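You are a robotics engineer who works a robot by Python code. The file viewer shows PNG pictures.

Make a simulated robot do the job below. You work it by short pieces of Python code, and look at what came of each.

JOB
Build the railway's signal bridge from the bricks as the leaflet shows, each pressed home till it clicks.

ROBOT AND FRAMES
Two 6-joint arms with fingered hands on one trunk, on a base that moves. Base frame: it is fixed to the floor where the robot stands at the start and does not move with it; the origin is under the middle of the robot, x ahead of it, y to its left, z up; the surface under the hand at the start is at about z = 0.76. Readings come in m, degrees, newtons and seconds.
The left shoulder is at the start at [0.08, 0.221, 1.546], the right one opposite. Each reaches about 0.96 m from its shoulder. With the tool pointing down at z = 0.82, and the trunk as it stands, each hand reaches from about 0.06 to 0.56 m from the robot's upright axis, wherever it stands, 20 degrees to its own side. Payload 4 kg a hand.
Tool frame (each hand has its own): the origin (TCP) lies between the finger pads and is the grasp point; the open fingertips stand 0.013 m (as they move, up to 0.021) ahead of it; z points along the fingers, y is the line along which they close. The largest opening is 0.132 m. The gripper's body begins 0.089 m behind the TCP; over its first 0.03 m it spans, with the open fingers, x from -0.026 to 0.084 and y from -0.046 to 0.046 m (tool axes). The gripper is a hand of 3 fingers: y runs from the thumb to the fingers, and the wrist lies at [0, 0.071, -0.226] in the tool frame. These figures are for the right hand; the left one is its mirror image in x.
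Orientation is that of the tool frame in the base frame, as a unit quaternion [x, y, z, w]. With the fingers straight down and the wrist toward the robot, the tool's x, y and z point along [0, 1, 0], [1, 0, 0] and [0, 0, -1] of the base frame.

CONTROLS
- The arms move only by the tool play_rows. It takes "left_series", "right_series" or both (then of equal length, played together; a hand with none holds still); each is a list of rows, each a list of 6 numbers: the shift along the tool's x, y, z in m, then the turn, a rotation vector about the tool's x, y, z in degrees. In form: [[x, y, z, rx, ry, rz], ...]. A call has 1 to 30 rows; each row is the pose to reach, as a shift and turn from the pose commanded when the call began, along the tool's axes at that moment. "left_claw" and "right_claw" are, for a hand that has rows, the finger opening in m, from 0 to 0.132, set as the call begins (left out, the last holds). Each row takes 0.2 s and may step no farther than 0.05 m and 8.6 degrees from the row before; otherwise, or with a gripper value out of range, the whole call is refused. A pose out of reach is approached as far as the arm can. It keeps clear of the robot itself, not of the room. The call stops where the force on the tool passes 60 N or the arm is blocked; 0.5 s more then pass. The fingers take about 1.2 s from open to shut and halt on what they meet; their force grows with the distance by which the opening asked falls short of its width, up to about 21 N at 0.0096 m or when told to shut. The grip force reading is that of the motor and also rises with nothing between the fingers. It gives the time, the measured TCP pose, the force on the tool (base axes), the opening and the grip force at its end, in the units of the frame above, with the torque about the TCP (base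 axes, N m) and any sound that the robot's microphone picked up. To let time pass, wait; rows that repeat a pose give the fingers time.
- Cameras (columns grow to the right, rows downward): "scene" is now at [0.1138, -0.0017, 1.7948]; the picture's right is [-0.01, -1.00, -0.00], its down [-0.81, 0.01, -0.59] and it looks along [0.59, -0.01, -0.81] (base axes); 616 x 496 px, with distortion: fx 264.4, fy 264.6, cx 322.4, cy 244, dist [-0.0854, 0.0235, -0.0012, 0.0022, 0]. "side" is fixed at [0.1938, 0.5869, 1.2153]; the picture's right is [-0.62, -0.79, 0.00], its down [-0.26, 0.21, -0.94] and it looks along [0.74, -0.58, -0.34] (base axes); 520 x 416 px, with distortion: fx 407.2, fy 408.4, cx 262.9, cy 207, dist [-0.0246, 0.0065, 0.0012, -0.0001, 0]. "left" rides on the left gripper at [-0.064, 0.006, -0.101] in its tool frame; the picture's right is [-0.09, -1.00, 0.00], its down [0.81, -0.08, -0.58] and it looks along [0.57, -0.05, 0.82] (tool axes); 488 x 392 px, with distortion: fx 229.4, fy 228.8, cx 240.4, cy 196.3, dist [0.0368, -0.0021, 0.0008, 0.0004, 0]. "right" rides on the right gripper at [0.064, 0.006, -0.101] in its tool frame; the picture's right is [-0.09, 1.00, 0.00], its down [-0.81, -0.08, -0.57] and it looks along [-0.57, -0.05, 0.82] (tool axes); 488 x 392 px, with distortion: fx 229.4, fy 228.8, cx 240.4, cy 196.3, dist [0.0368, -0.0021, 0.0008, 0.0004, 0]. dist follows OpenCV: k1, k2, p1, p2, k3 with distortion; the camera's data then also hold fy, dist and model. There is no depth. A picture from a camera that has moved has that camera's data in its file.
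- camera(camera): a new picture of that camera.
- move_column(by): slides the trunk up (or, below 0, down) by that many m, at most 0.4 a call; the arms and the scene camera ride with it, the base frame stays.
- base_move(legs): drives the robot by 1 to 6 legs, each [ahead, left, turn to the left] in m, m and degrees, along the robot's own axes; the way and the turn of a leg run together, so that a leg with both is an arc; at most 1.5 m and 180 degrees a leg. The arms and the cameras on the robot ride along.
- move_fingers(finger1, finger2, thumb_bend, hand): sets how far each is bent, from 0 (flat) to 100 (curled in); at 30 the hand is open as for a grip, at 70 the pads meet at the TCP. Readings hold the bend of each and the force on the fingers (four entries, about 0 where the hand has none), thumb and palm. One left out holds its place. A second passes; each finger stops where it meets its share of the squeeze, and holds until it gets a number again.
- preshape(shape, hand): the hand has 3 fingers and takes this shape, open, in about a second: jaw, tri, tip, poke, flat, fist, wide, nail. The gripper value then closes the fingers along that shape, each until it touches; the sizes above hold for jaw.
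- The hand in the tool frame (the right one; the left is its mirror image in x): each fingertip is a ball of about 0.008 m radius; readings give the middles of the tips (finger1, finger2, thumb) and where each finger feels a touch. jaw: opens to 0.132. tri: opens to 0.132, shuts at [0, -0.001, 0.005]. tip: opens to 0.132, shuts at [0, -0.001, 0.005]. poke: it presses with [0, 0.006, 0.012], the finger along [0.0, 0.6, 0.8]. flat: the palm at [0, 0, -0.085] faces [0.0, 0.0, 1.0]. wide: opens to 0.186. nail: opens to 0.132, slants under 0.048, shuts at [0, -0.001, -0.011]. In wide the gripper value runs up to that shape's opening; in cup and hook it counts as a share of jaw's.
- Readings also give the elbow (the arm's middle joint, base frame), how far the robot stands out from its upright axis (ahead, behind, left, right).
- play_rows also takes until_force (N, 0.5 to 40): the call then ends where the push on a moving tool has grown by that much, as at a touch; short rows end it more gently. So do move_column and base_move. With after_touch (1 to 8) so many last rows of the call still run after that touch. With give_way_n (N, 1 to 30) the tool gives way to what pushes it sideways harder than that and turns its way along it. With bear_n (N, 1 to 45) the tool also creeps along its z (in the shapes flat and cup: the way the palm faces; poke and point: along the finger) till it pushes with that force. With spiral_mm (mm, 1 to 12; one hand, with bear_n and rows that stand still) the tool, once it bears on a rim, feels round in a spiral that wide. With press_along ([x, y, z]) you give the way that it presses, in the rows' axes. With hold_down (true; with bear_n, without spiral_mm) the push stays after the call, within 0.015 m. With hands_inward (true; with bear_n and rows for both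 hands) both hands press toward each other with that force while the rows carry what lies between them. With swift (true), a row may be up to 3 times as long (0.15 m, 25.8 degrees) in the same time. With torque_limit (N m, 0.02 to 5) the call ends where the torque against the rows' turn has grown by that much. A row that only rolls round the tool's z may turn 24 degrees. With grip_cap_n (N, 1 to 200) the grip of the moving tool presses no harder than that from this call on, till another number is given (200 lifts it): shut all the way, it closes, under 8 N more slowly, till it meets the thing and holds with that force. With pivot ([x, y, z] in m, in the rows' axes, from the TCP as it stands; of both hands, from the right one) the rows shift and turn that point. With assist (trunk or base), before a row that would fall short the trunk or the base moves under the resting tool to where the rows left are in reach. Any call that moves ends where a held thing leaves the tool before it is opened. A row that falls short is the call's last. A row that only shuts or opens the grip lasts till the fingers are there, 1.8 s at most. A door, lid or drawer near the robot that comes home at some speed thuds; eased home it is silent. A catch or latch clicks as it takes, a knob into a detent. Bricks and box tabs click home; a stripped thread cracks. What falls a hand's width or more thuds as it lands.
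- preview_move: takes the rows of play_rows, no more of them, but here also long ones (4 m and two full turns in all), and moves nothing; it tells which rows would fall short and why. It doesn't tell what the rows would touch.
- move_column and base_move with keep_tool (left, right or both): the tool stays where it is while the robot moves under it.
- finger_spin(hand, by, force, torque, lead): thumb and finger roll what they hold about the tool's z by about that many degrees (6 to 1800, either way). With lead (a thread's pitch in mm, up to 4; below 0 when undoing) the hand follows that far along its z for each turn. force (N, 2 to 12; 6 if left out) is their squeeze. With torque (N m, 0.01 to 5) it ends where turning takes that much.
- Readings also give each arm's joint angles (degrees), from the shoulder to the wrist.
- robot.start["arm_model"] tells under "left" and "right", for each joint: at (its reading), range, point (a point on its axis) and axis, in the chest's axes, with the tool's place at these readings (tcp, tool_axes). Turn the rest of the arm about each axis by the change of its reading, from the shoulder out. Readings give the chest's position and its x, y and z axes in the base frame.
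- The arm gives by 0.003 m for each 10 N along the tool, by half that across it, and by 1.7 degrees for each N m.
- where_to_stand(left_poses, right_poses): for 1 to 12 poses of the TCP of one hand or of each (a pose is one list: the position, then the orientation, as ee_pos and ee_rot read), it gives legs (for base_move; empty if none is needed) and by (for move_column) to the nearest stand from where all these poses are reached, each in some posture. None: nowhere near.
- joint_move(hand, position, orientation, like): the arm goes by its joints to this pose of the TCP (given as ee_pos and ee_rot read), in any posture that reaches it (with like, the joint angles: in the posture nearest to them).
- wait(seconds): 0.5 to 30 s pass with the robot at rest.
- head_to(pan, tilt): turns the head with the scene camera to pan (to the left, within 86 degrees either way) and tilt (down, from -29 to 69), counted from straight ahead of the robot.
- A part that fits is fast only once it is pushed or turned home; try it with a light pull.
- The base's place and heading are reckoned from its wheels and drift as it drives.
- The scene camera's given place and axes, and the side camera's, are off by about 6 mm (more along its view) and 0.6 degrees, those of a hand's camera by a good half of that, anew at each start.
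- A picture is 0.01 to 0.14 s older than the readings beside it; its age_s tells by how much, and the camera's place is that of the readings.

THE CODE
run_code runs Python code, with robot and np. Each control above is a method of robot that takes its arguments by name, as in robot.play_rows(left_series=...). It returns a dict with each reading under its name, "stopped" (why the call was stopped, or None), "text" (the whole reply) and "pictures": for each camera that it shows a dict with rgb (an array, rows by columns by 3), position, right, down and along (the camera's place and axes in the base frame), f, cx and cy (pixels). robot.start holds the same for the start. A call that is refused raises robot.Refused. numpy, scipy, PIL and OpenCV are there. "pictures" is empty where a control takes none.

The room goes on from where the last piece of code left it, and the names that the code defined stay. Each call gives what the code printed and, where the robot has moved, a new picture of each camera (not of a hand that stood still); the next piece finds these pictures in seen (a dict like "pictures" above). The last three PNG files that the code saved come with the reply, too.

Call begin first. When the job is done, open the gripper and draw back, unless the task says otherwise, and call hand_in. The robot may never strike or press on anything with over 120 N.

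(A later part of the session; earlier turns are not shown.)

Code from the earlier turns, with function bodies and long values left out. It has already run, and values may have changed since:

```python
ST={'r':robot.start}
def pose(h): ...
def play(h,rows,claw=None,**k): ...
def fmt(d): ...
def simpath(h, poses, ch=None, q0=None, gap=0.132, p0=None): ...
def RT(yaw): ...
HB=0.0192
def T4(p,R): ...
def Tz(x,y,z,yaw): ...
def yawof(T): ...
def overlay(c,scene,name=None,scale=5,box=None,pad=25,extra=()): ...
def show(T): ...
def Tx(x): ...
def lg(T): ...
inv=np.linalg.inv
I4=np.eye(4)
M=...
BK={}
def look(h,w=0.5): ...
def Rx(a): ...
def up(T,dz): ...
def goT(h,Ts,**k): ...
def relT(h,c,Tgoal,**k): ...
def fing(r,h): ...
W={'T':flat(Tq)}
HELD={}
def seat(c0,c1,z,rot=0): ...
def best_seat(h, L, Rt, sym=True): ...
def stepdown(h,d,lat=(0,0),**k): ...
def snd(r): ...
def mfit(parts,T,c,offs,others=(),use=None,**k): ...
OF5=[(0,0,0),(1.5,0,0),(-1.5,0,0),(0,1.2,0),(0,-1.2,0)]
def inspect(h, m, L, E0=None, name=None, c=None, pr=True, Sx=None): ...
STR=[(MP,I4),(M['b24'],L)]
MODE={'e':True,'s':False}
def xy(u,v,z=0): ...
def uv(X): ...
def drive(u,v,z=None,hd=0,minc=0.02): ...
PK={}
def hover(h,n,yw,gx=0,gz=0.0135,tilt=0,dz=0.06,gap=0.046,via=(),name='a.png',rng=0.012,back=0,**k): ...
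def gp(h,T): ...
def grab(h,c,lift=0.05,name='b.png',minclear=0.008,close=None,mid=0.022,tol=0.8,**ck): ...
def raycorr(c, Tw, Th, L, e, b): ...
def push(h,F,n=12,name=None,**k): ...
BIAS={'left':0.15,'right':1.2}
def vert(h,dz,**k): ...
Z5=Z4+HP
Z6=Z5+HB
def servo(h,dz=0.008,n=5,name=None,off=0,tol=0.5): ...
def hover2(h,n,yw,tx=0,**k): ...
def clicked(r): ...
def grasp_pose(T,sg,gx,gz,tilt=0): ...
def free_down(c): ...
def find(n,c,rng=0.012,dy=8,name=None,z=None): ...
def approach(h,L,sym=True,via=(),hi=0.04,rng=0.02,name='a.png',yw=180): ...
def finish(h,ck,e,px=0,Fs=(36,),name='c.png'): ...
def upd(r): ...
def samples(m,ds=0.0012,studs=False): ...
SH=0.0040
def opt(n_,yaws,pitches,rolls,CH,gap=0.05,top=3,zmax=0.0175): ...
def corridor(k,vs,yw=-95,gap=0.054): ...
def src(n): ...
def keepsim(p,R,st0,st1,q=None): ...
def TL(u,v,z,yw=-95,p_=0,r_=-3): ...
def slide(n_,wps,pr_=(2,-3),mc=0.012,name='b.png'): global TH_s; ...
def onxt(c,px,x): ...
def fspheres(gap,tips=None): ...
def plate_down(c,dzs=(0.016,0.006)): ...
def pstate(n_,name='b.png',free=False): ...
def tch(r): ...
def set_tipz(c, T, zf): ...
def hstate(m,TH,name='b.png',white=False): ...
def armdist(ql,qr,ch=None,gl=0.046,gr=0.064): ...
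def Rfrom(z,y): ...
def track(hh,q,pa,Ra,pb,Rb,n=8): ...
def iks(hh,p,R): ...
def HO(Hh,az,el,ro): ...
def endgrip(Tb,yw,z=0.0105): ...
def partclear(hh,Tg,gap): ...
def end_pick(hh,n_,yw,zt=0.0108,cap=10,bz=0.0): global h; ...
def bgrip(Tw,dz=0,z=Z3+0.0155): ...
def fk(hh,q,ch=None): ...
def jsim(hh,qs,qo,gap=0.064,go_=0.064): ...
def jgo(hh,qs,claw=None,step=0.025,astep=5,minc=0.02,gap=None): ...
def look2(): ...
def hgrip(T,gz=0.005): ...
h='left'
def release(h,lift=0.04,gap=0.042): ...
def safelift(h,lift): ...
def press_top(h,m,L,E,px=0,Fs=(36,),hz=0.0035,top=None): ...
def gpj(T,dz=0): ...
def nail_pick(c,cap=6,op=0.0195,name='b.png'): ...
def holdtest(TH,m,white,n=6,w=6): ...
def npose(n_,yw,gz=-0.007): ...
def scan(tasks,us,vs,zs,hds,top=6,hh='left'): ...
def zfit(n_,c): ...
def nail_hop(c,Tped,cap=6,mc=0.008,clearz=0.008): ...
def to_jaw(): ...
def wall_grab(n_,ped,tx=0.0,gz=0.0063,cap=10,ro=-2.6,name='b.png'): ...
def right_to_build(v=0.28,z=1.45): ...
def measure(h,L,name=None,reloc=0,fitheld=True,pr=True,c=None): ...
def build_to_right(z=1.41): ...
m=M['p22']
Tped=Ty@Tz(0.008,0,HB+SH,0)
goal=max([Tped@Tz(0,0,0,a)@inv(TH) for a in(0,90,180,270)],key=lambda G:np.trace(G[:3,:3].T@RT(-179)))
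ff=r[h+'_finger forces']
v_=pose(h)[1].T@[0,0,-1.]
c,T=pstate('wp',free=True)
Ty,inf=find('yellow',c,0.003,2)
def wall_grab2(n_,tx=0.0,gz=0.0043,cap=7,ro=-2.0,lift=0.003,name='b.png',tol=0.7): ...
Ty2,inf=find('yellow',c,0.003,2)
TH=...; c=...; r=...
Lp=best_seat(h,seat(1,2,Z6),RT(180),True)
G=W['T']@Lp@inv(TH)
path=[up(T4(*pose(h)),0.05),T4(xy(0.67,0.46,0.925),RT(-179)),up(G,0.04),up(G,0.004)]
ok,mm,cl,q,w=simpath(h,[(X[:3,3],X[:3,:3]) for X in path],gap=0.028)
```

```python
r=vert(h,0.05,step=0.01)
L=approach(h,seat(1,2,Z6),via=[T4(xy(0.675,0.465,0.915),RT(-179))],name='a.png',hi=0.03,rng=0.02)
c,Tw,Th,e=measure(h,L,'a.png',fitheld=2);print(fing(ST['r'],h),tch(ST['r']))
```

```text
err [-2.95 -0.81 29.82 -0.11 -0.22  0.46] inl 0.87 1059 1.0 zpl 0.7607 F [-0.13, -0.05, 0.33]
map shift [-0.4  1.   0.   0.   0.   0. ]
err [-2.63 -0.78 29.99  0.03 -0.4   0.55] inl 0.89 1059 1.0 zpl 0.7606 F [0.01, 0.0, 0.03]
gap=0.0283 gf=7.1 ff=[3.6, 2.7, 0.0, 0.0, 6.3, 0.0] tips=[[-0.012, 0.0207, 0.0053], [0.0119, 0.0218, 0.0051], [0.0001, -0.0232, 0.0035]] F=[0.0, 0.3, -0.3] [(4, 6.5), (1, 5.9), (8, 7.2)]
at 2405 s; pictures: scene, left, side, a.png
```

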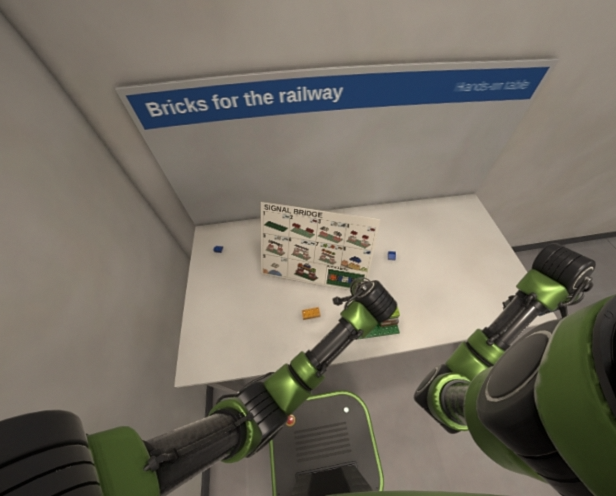

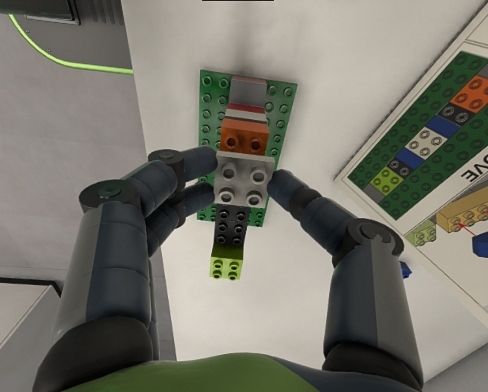

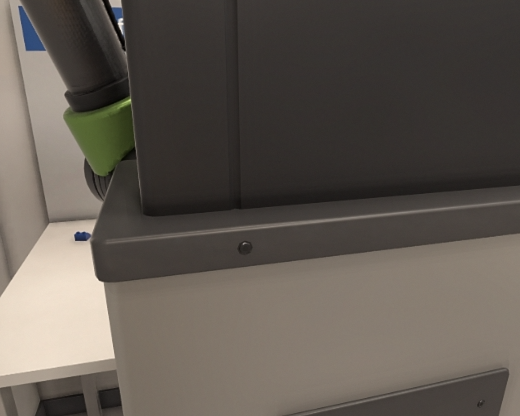

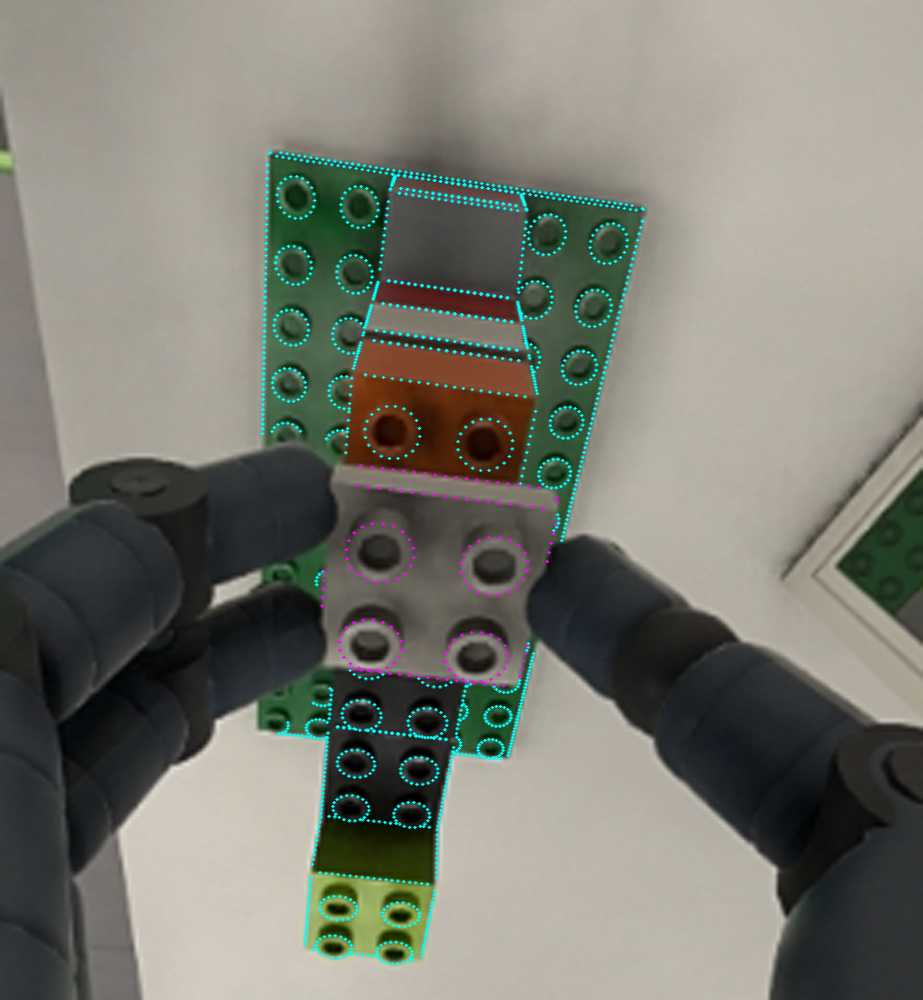

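```python
def touch2(h,name=None,tol=0.6,n=14,zc=3.6,b=0.0,Fm=1.2,zmin=2.3):
    L=HELD[h]['L'];F0=np.array(upd(robot.wait(seconds=1.0))[h+'_mean force'])
    if F0[2]>0.8:F0[2]=0
    c,Tw,Th,e=measure(h,L,pr=False);log=[]
    for i in range(n):
        lat=raycorr(c,Tw,Th,L,e,b);off=np.abs(lat).max()
        d=0.0 if (off>tol and zc-0.5<e[2]<zc+1.3) else 0.0008
        corr=np.where(np.abs(lat)>0.25,-np.clip(lat*0.5,-0.5,0.5)*1e-3,0)*(e[2]>zc-0.5)
        r=stepdown(h,d,corr);Fz=r[h+'_mean force'][2]-F0[2]
        c,Tw,Th,e=measure(h,L,name,pr=False);log.append('(%.2f %.2f %.1f|%.1f)'%(*e[:3],Fz))
        if snd(r):print(snd(r))
        if Fz>Fm or e[2]<zmin:break
    print(' '.join(log));print('touch',e.round(2),'F %.1f'%Fz);return e,Fz
print(BIAS)
e=servo(h,0.008,n=3,tol=0.7)
e,Fz=touch2(h,b=BIAS[h])
c,Tw,Th,e=measure(h,L,'a.png',fitheld=2);print(fing(ST['r'],h),tch(ST['r']))
```

```text
{'left': 0.15, 'right': 1.2}
err [-2.64 -0.8  29.97  0.03 -0.4   0.53] inl 0.88 1059 1.0 zpl 0.7607 F [0.15, -0.38, 0.21]
err [ 1.35  1.05 14.27  0.18  0.06 -0.21] inl 0.91 1057 0.91 zpl 0.7601 F [0.25, -0.05, -0.2]
err [-0.64 -0.46  8.26  0.21  0.14 -0.25] inl 0.91 1056 0.88 zpl 0.7594 F [0.56, 0.11, 0.05]
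err [ 0.36  0.33  7.93 -0.11  0.23  0.33] inl 0.92 1060 0.89 zpl 0.7602 F [-0.01, 0.09, 0.21]
(0.51 0.17 7.1|-0.2) (0.80 0.04 6.4|0.1) (-0.02 0.02 5.7|-0.0) (0.11 -0.32 5.7|-0.5) (0.33 -0.40 5.0|-0.1) (-0.19 0.12 3.5|-0.3) (-0.15 0.24 3.0|1.4)
touch [-0.15  0.24  2.99 -0.14  0.65  0.37] F 1.4
err [ 0.18  0.26  3.62 -0.21  0.48  0.13] inl 0.94 1068 0.99 zpl 0.7598 F [-0.7, -0.01, 1.18]
gap=0.0289 gf=6.8 ff=[3.4, 3.0, 0.1, 0.0, 6.0, 0.1] tips=[[-0.0118, 0.0212, 0.0046], [0.012, 0.0221, 0.0041], [0.0001, -0.0224, 0.0037]] F=[-0.8, -0.3, 1.7] [(2, 6.2), (1, 6.9), (2, 6.3)]
at 2421 s; pictures: scene, left, side, a.png
```

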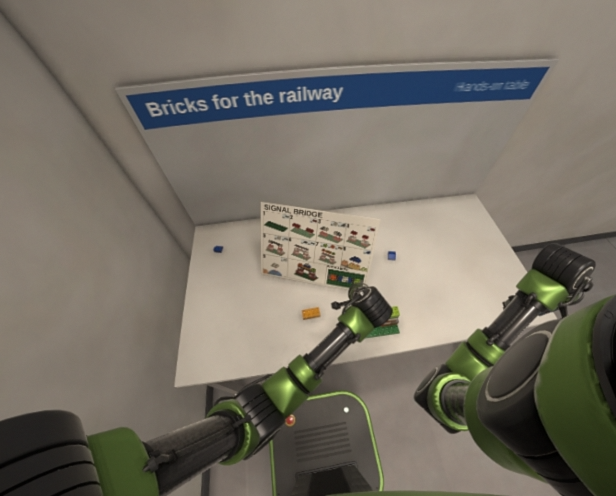

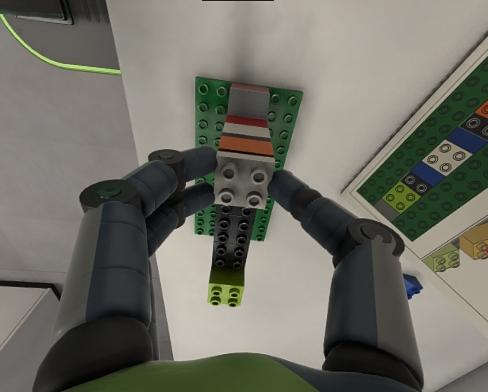

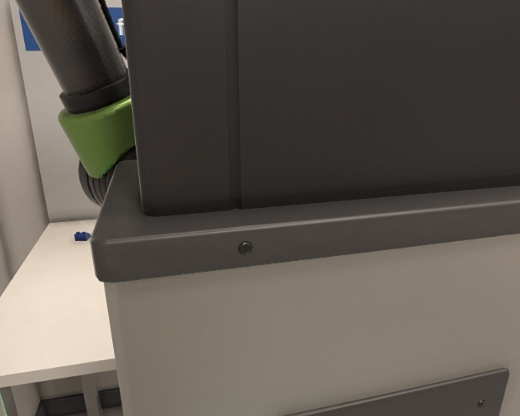

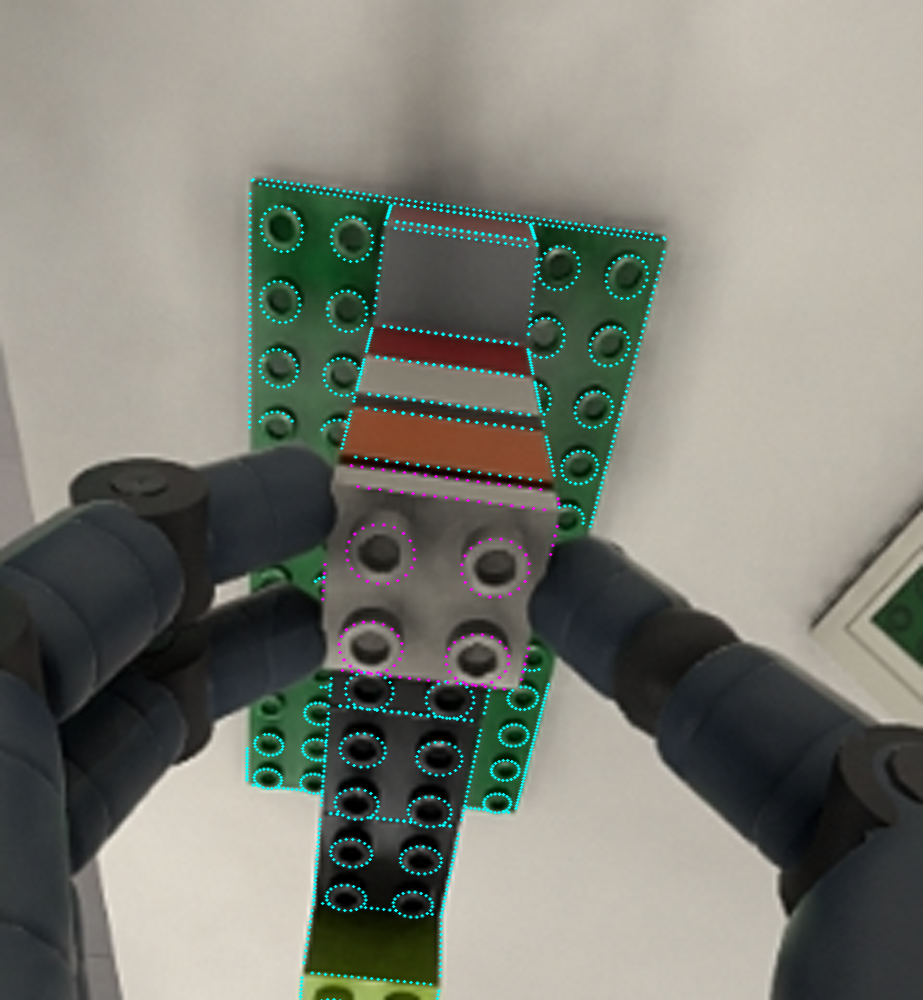

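```python
release(h)
c,Tw,E=inspect(h,m,L,Tx(np.array([0,0,3.2,0,0,0])),'a.png')
PARK=dict(m=m,L=L@E);HELD.pop(h);STR.append((m,L@E));PARKI=len(STR)-1
```

```text
released at 1.4 [] [0.18, -0.33, 0.1] 0.0414 [0.1, 0.0, 0.0, 0.0, 0.0, 0.0]
seat err [-0.09  0.33  2.95 -0.34  0.57 -0.04] inl 0.85 0.97 124
at 2427 s; pictures: scene, left, side, a.png
```

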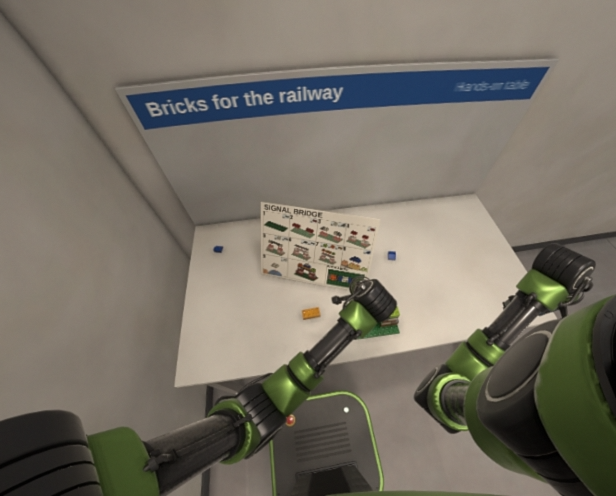

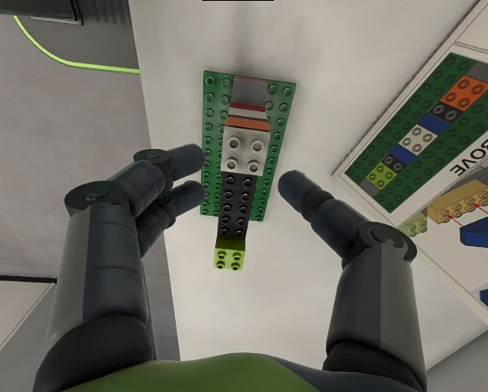

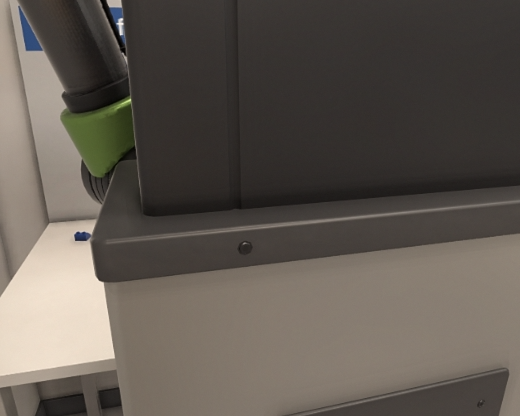

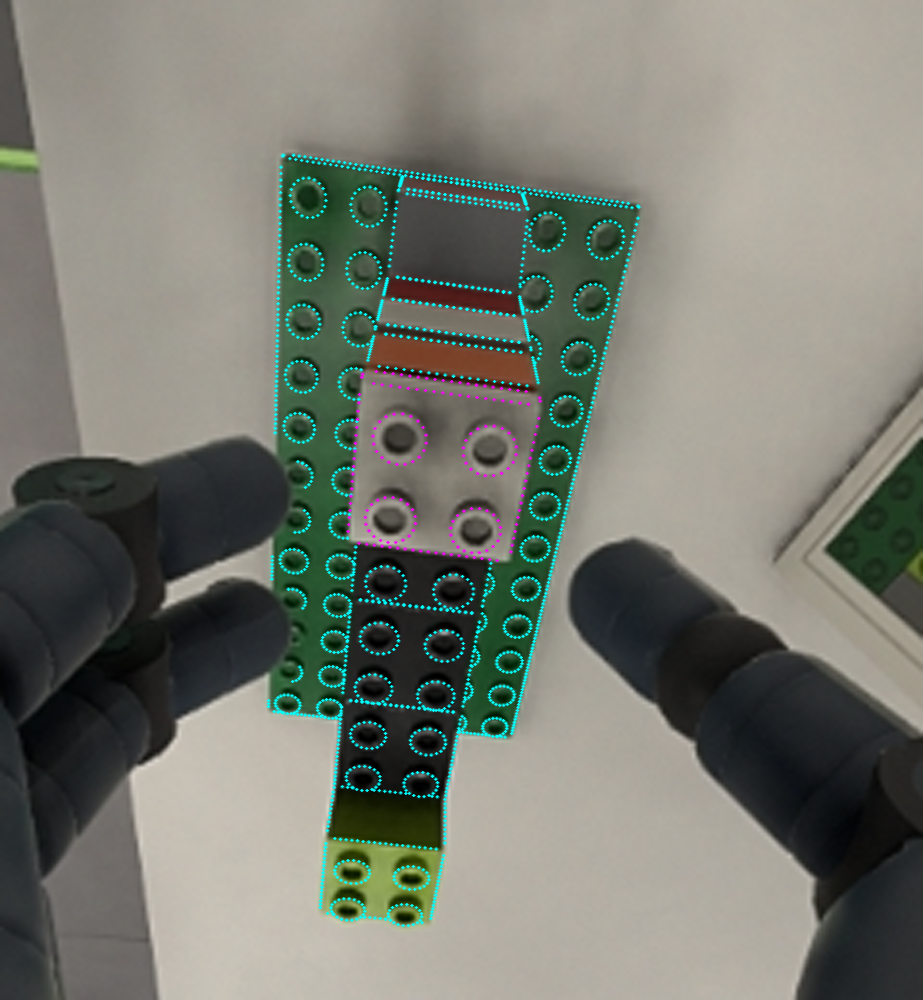

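```python
c=hover2(h,'yellow',-179,gz=0.0135,via=[up(T4(*pose(h)),0.02),T4(xy(0.68,0.48,0.93),RT(-179))])
grab(h,c,tol=0.7)
```

```text
yellow uvz=[0.7088 0.4907 0.7605] tilt=[0. 0.] yawT=92.29 0.98 202 moved 1.2 mm
yellow uvz=[0.7085 0.4912 0.7605] tilt=[0. 0.] yawT=91.88 0.7 195 moved 0.5 mm
at grasp [ 0.  -0.5 -0.5 -0.3  0.1  0.7] [0.3, 0.1, 0.3]
gap=0.0274 gf=20.9 ff=[10.7, 9.7, 0.0, 0.0, 20.2, 0.0] tips=[[-0.0117, 0.021, 0.0064], [0.0116, 0.0214, 0.0044], [0.0002, -0.0207, 0.0029]] F=[-0.2, 0.0, -0.1] []
held [0.44 0.5  0.38 1.43 1.06 1.26] 0.99 152 0.0272 []
at 2439 s; pictures: scene, left, side, a.png, b.png
```

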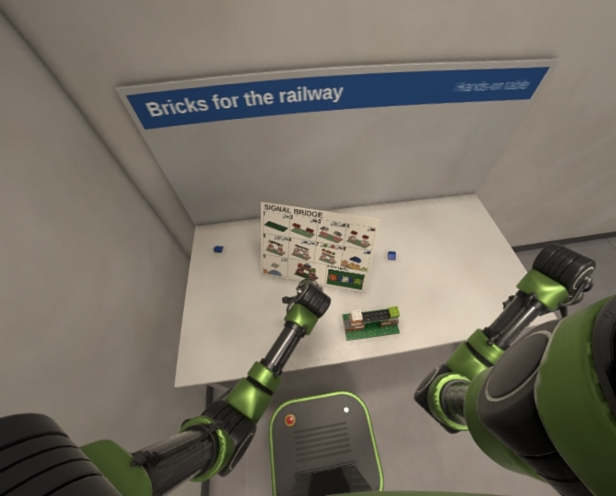

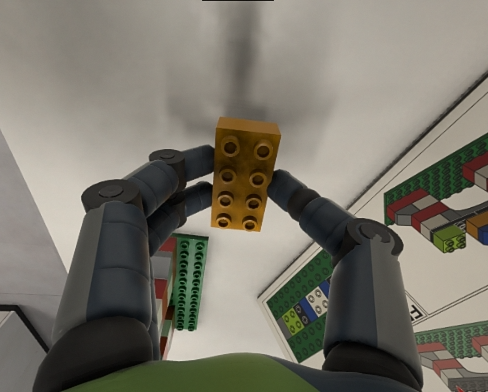

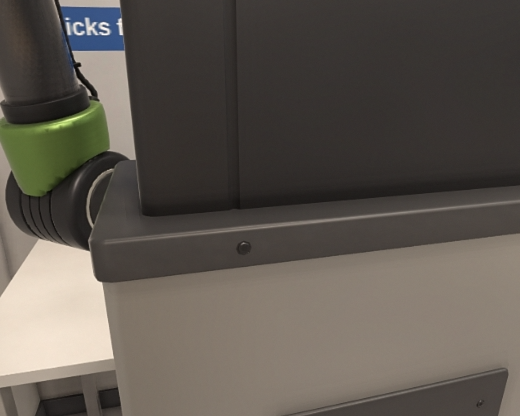

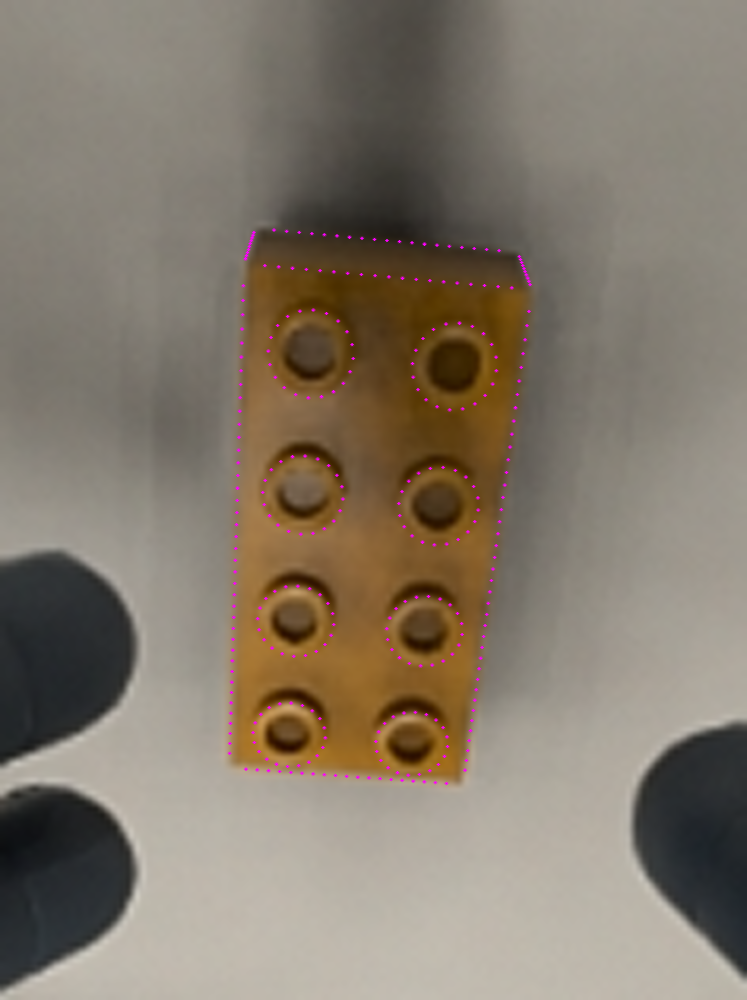

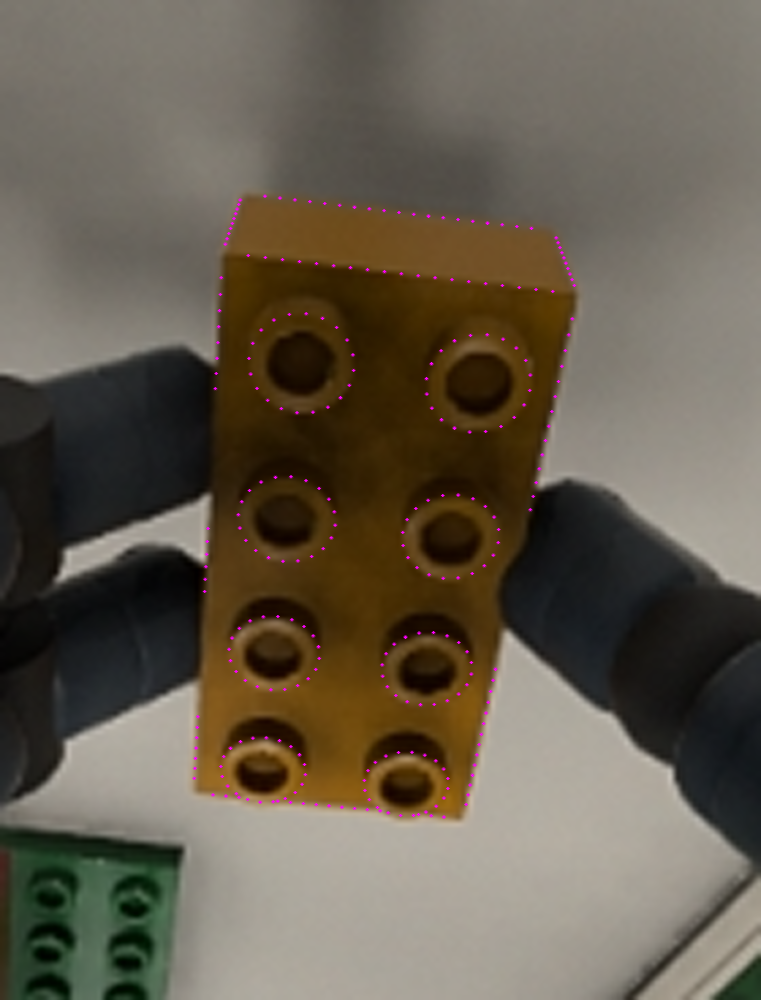

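```python
goT(h,[T4(xy(0.70,0.49,0.97),RT(-172))])
drive(0.17,0.32,1.47,0)
L=approach(h,seat(4,7,Z5),name='a.png',hi=0.05,rng=0.02)
print(ST['r'][h+'_joint angles'])
```

```text
stand (array([0.1709, 0.3124]), -28.2) 1.4702
err [ 1.37 -0.44 50.69  0.14  0.14  0.15] inl 0.97 410 0.94 zpl 0.7604 F [0.09, -0.07, -0.33]
map shift [ 1.9  0.7  0.   0.   0.  -0.2]
[-38.3, 4.6, 0.0, 99.7, -23.8, -73.7, -142.6]
at 2446 s; pictures: scene, right, left, side, a.png
```

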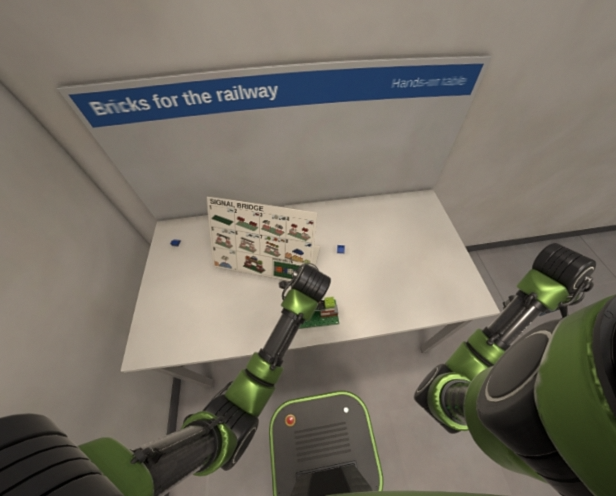

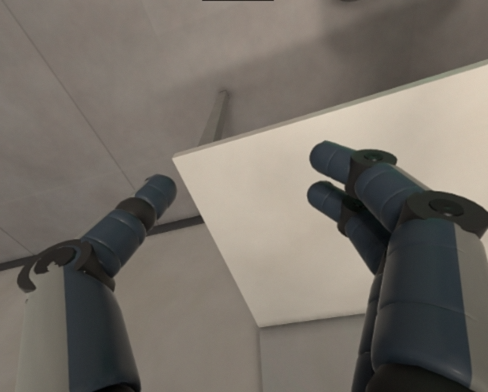

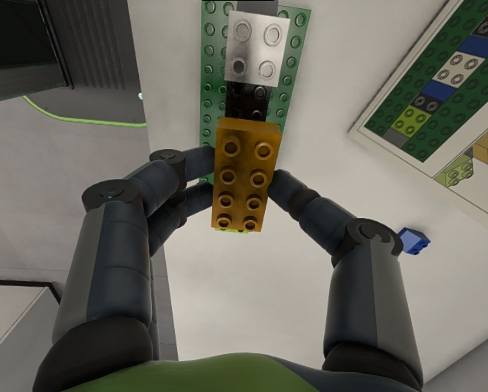

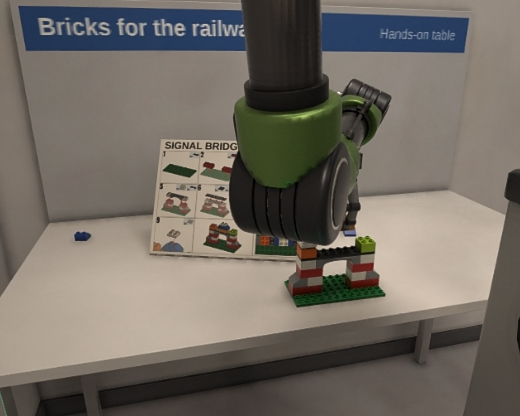

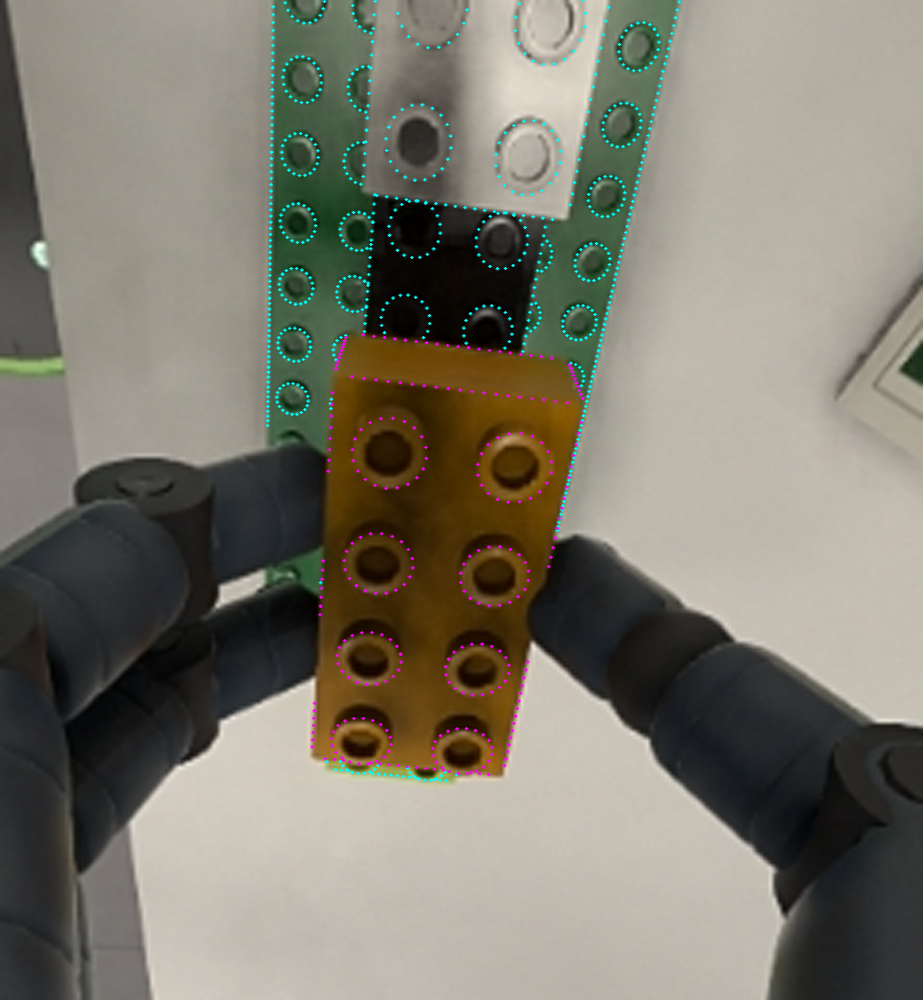

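```python
e=servo(h,0.02);e=servo(h,0.008,tol=0.6)
e,Fz=touch2(h,b=BIAS[h],Fm=2.0,tol=0.5,zmin=1.8)
c,Tw,Th,e=measure(h,L,'a.png',fitheld=2);print(raycorr(c,Tw,Th,L,e,np.clip(e[2]-3.3,-1.5,1.5)))
```

```text
err [ 1.37 -0.46 50.74  0.13  0.13  0.1 ] inl 0.97 409 0.93 zpl 0.7604 F [-0.08, 0.14, -0.34]
err [ 0.26 -1.14 19.79  0.11  0.3   0.31] inl 0.98 369 0.94 zpl 0.7602 F [0.14, 0.23, -0.41]
err [ 0.04  0.5  20.41 -0.38 -0.31 -0.05] inl 0.98 375 0.9 zpl 0.7596 F [-0.3, 0.02, -0.3]
err [ 0.03 -0.24 20.41 -0.26 -0.2   0.21] inl 0.97 375 0.8 zpl 0.7596 F [0.19, 0.51, -0.33]
err [ 0.57 -0.36  7.28  0.29 -0.11  0.08] inl 0.94 388 0.77 zpl 0.7596 F [0.31, -0.37, 0.2]
(0.45 -0.07 7.2|-0.1) (-0.29 -0.07 5.7|-0.2) (-0.04 -0.13 4.7|-0.0) (-0.62 0.97 4.1|0.1) (0.51 0.82 4.0|1.1) (-0.65 -0.21 3.2|0.1) (-0.63 -0.17 3.2|0.3) (-0.03 0.30 4.0|0.2) (-0.56 -0.10 3.2|-0.3) (-0.55 -0.09 3.2|0.5) (-0.13 -0.05 3.5|0.1) (-0.58 -0.01 2.8|1.1) (-0.63 0.09 2.7|3.7)
touch [-0.63  0.09  2.71  0.66  0.45  0.19] F 3.7
err [-0.41  0.38  3.29  1.52  0.36  0.1 ] inl 0.93 388 0.9 zpl 0.7599 F [-1.07, -0.25, 3.5]
[-0.401  0.377]
at 2472 s; pictures: scene, left, side, a.png
```

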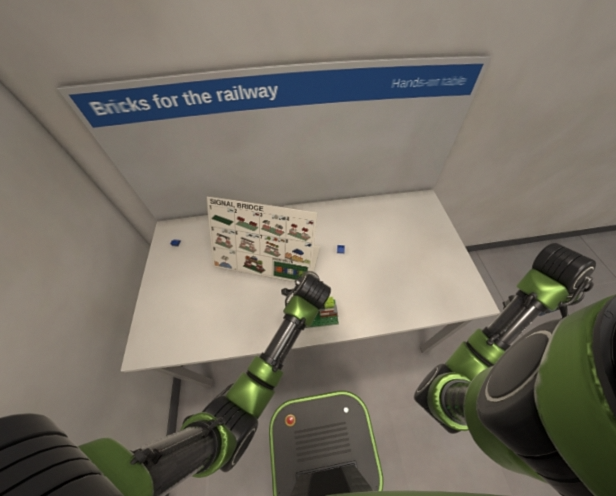

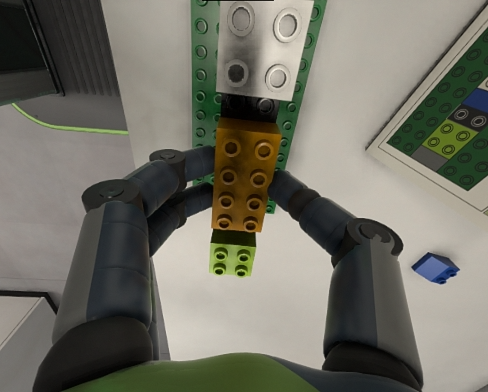

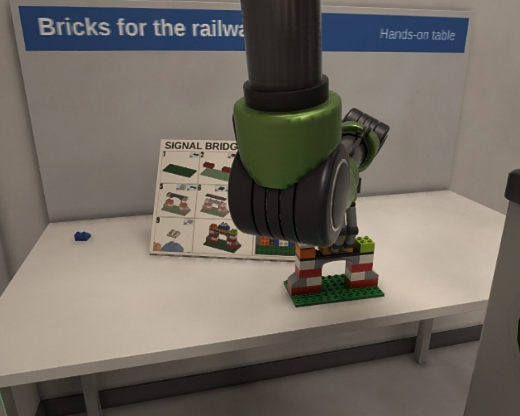

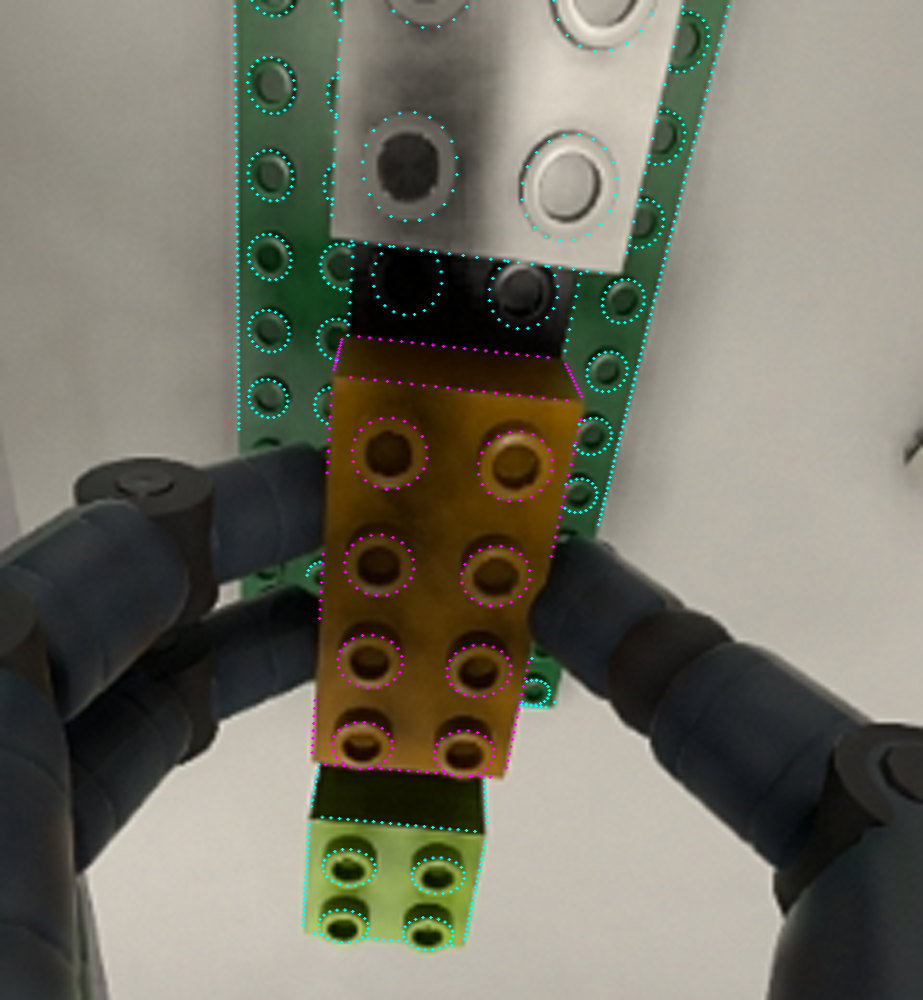

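```python
r,e=push(h,12,name='a.png');ck=clicked(r)
ck=finish(h,ck,e,Fs=(36,42));print(ck)
```

```text
push 12 [] [-0.29, 2.01, 10.43] 0.0288
err [-0.46  0.45  2.87  1.26  0.14  0.02] inl 0.92 393 0.9 zpl 0.7605 F [0.12, 1.92, 12.42]
released at 2.07 [] [-0.09, 0.02, 0.21] 0.0422 [0.0, 0.0, 0.0, 0.1, 0.1, 0.0]
seat err [-0.53  0.12  2.65  0.29  0.35  0.05] inl 0.85 0.96 201
press offset [ 0.5 -0.2  2.2 -0.2 -0.2  0.2] [0.04, -0.1, 0.31]
   >> 2492.3 heard: click
press 36 ['heard: click'] [0.26, 4.64, 28.28] 0.8825
seat err [-0.86  0.09 -1.18 -0.59  0.96  0.  ] inl 0.85 1.0 178
placed yellow 17 plate from start 6.7 mm
True
at 2502 s; pictures: scene, left, side, a.png, c.png
```

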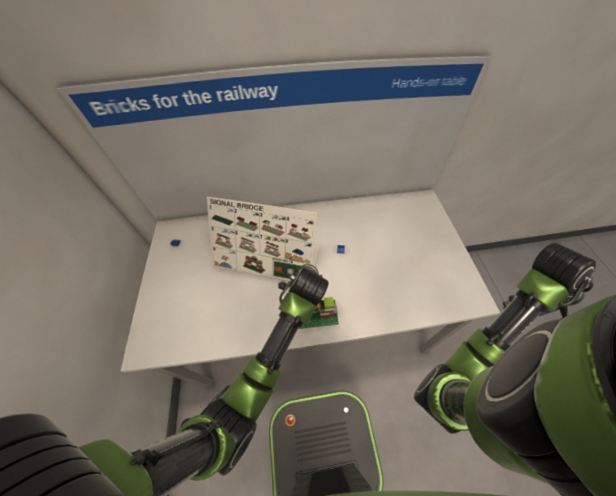

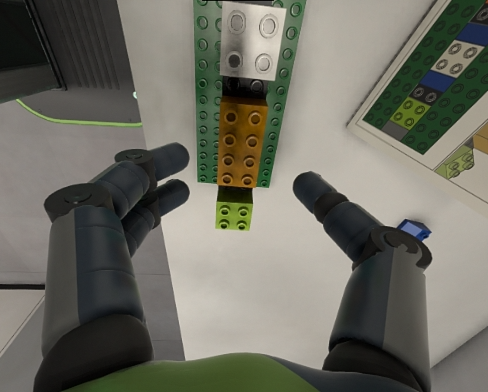

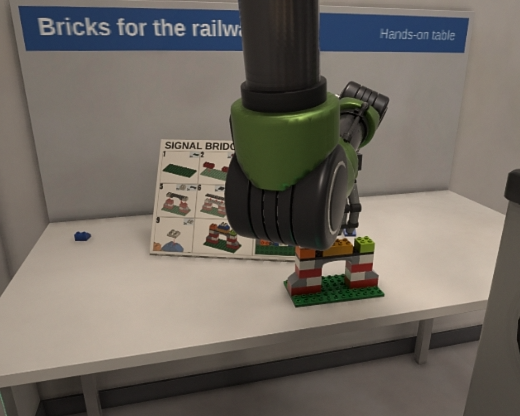

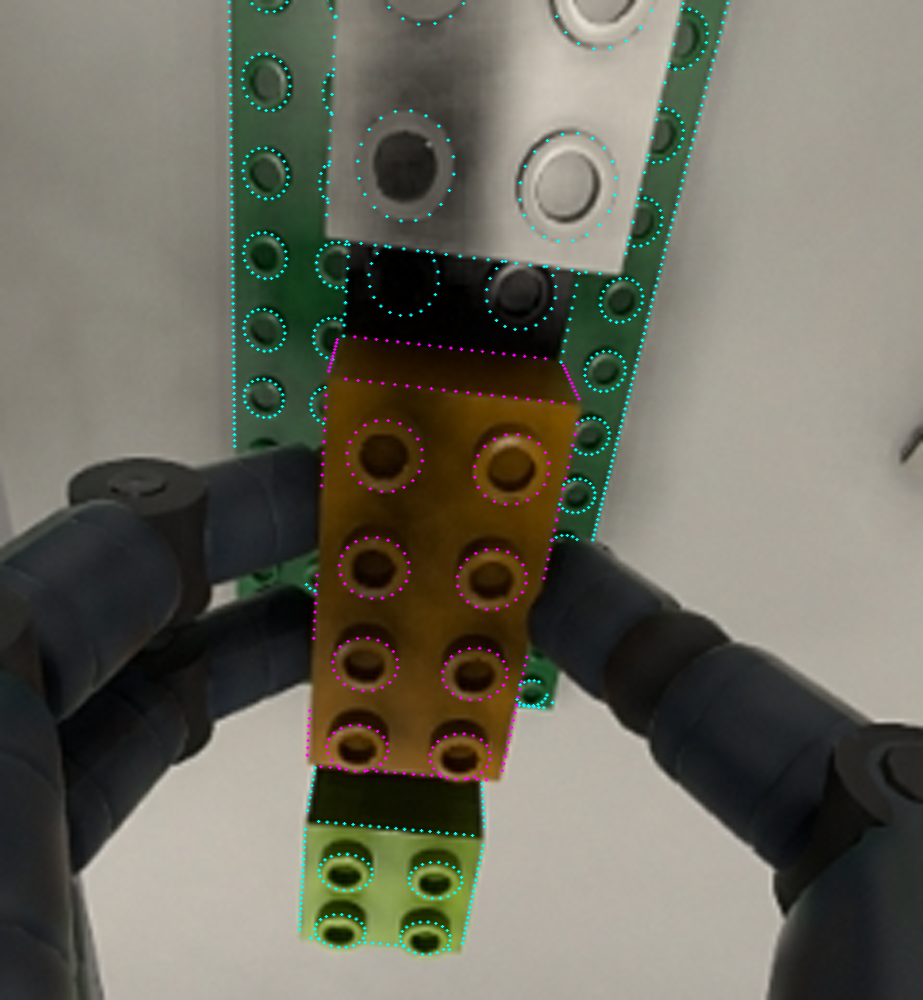

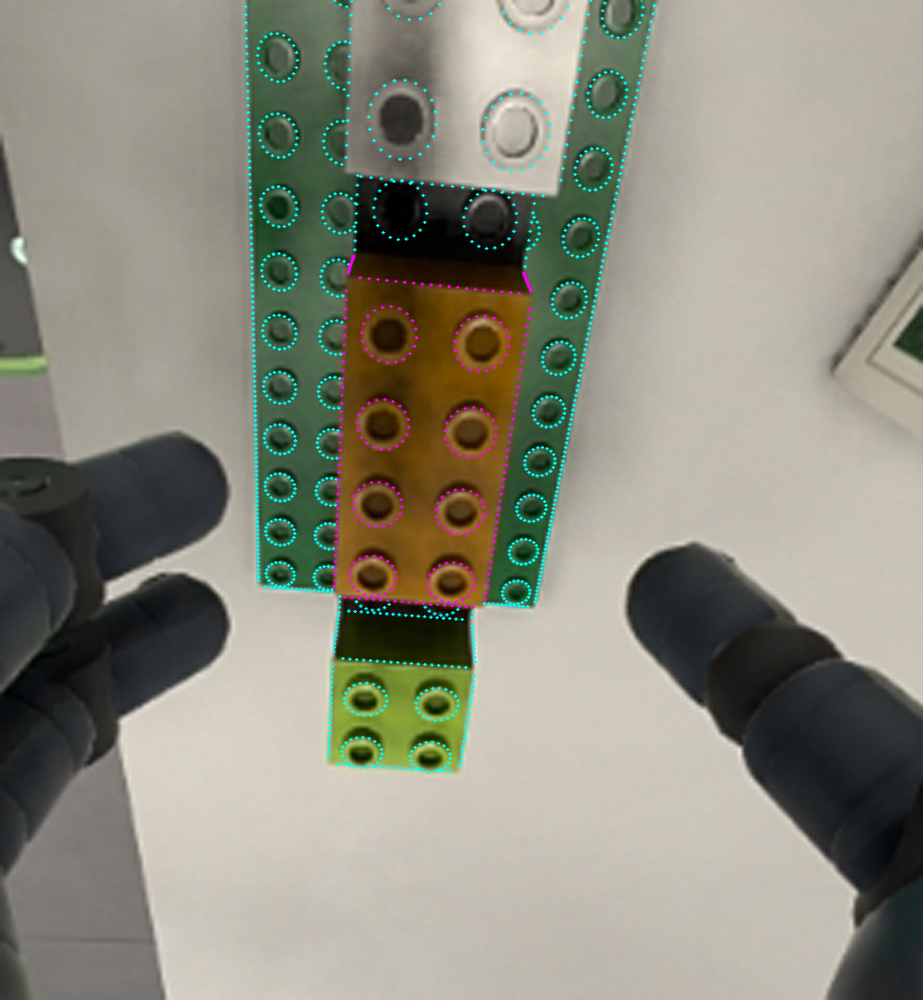

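```python
r=vert(h,0.03);build_to_right(1.5)
c=hover(h,'blue2',-104,gx=-0.0015,gz=0.0095,rng=0.02,dz=0.07,via=[T4(xy(0.92,0.05,0.87),RT(-110))])
print(ST['r'][h+'_joint angles'],PK[h])
```

```text
stand (array([0.2007, 0.085 ]), -28.2) 1.4695
stand (array([0.4188, 0.0569]), -74.0) 1.4976
[ 0.8047 -0.2285  1.0202] -175.90319068414726
blue2 uvz=[0.9016 0.1184 0.7605] tilt=[0. 0.] yawT=165.57 0.91 152 moved 5.0 mm
[22.3, -17.2, 0.0, 103.9, -39.3, -92.8, -81.3] {'n': 'blue2', 'sg': 1, 'gx': -0.0015, 'gz': 0.0095, 'tilt': 0, 'gap': 0.046}
at 2521 s; pictures: scene, right, left, side, a.png
```

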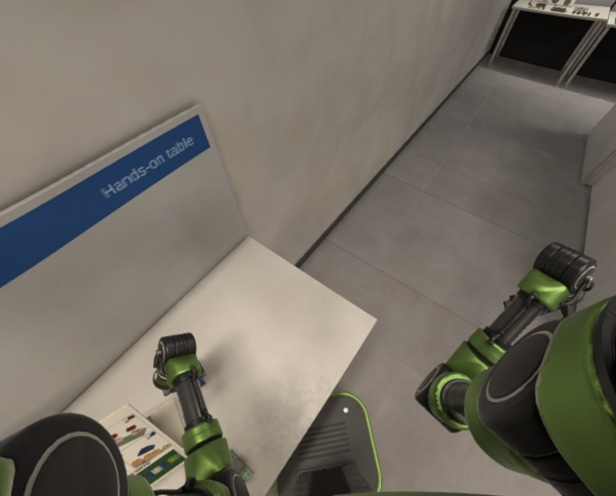

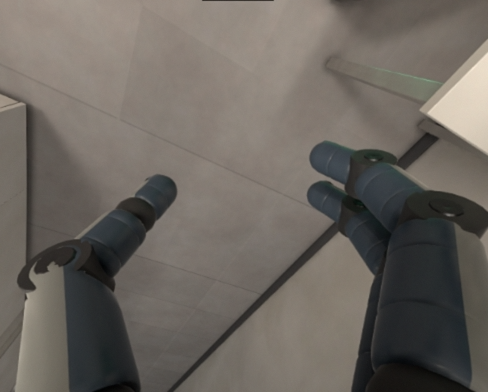

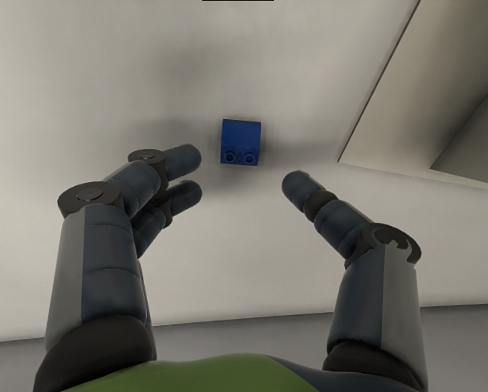

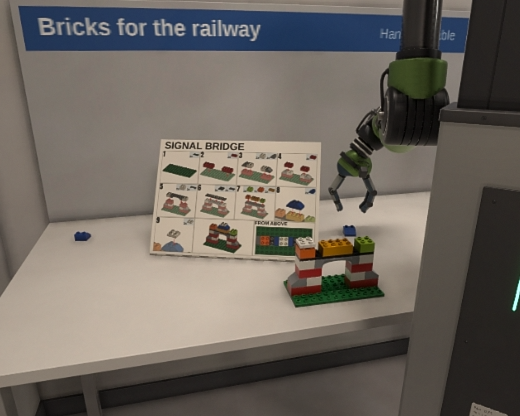

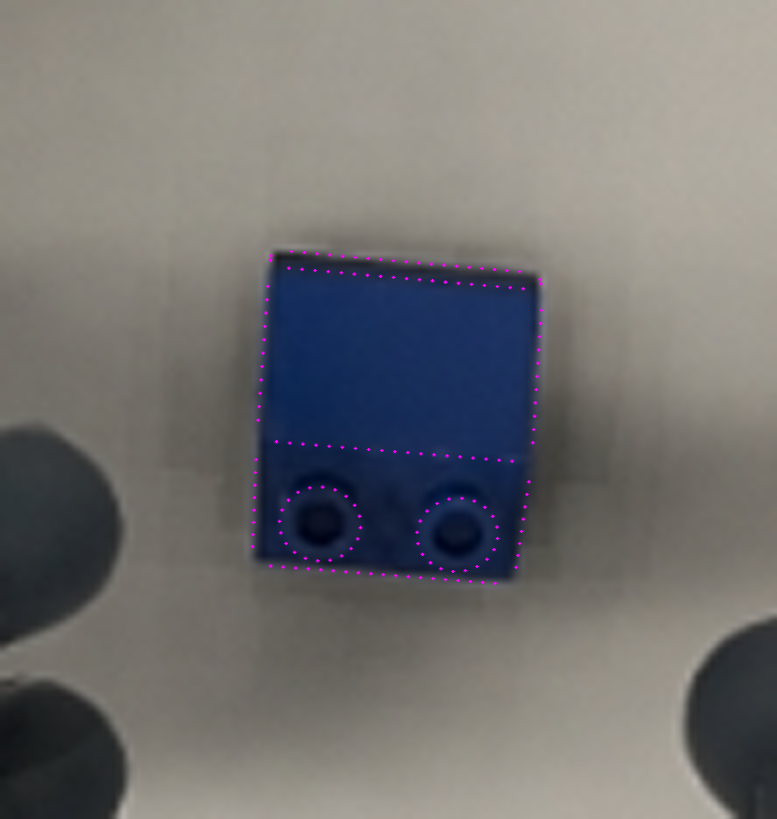

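```python
grab(h,c,tol=0.7,lift=0.015)
print(tch(ST['r']))
TH=HELD[h]['TH'];ms=HELD[h]['m']
for i in range(2):
    r=upd(robot.wait(seconds=2));c,TH=hstate(ms,TH,'b.png');print(tch(ST['r']))
HELD[h]['TH']=TH
```

```text
blue2 uvz=[0.9004 0.1186 0.7605] tilt=[0. 0.] yawT=165.41 0.91 153 moved 1.2 mm
at grasp [-0.6 -0.1 -0.5  0.1  0.1 -0.1] [0.1, 0.8, 0.3]
gap=0.029 gf=20.8 ff=[9.9, 10.0, 0.0, 0.0, 19.7, 0.0] tips=[[-0.0123, 0.0223, 0.005], [0.0117, 0.0217, 0.005], [-0.0001, -0.0214, 0.0036]] F=[0.4, 0.6, -0.2] []
held [ 0.04  1.05  0.05  1.55 -0.85  0.13] 0.91 116 0.029 []
[(1, 5.6), (-1, 4.9), (-7, 6.4)]
2531.6 [-0.0014 -0.0004  0.0143] uvz=[0.9006 0.1181 0.7762] tilt=[-1.88 -1.18] yawT=165.56 0.91 gap 0.0292 ff [9.6, 19.4] [[22.0, 9.9], [21.3, 10.8], [-21.7, 10.0]]
[(-1, 7.0), (7, 5.8), (-1, 6.5)]
2534.1 [-0.0014  0.0006  0.0143] uvz=[0.9006 0.1188 0.7763] tilt=[-0.91 -1.61] yawT=166.17 0.95 gap 0.0289 ff [9.2, 18.8] [[21.1, 9.6], [22.3, 10.5], [-21.4, 9.9]]
[(-10, 5.7), (7, 6.4), (-10, 5.8)]
at 2534 s; pictures: scene, left, side, b.png
```

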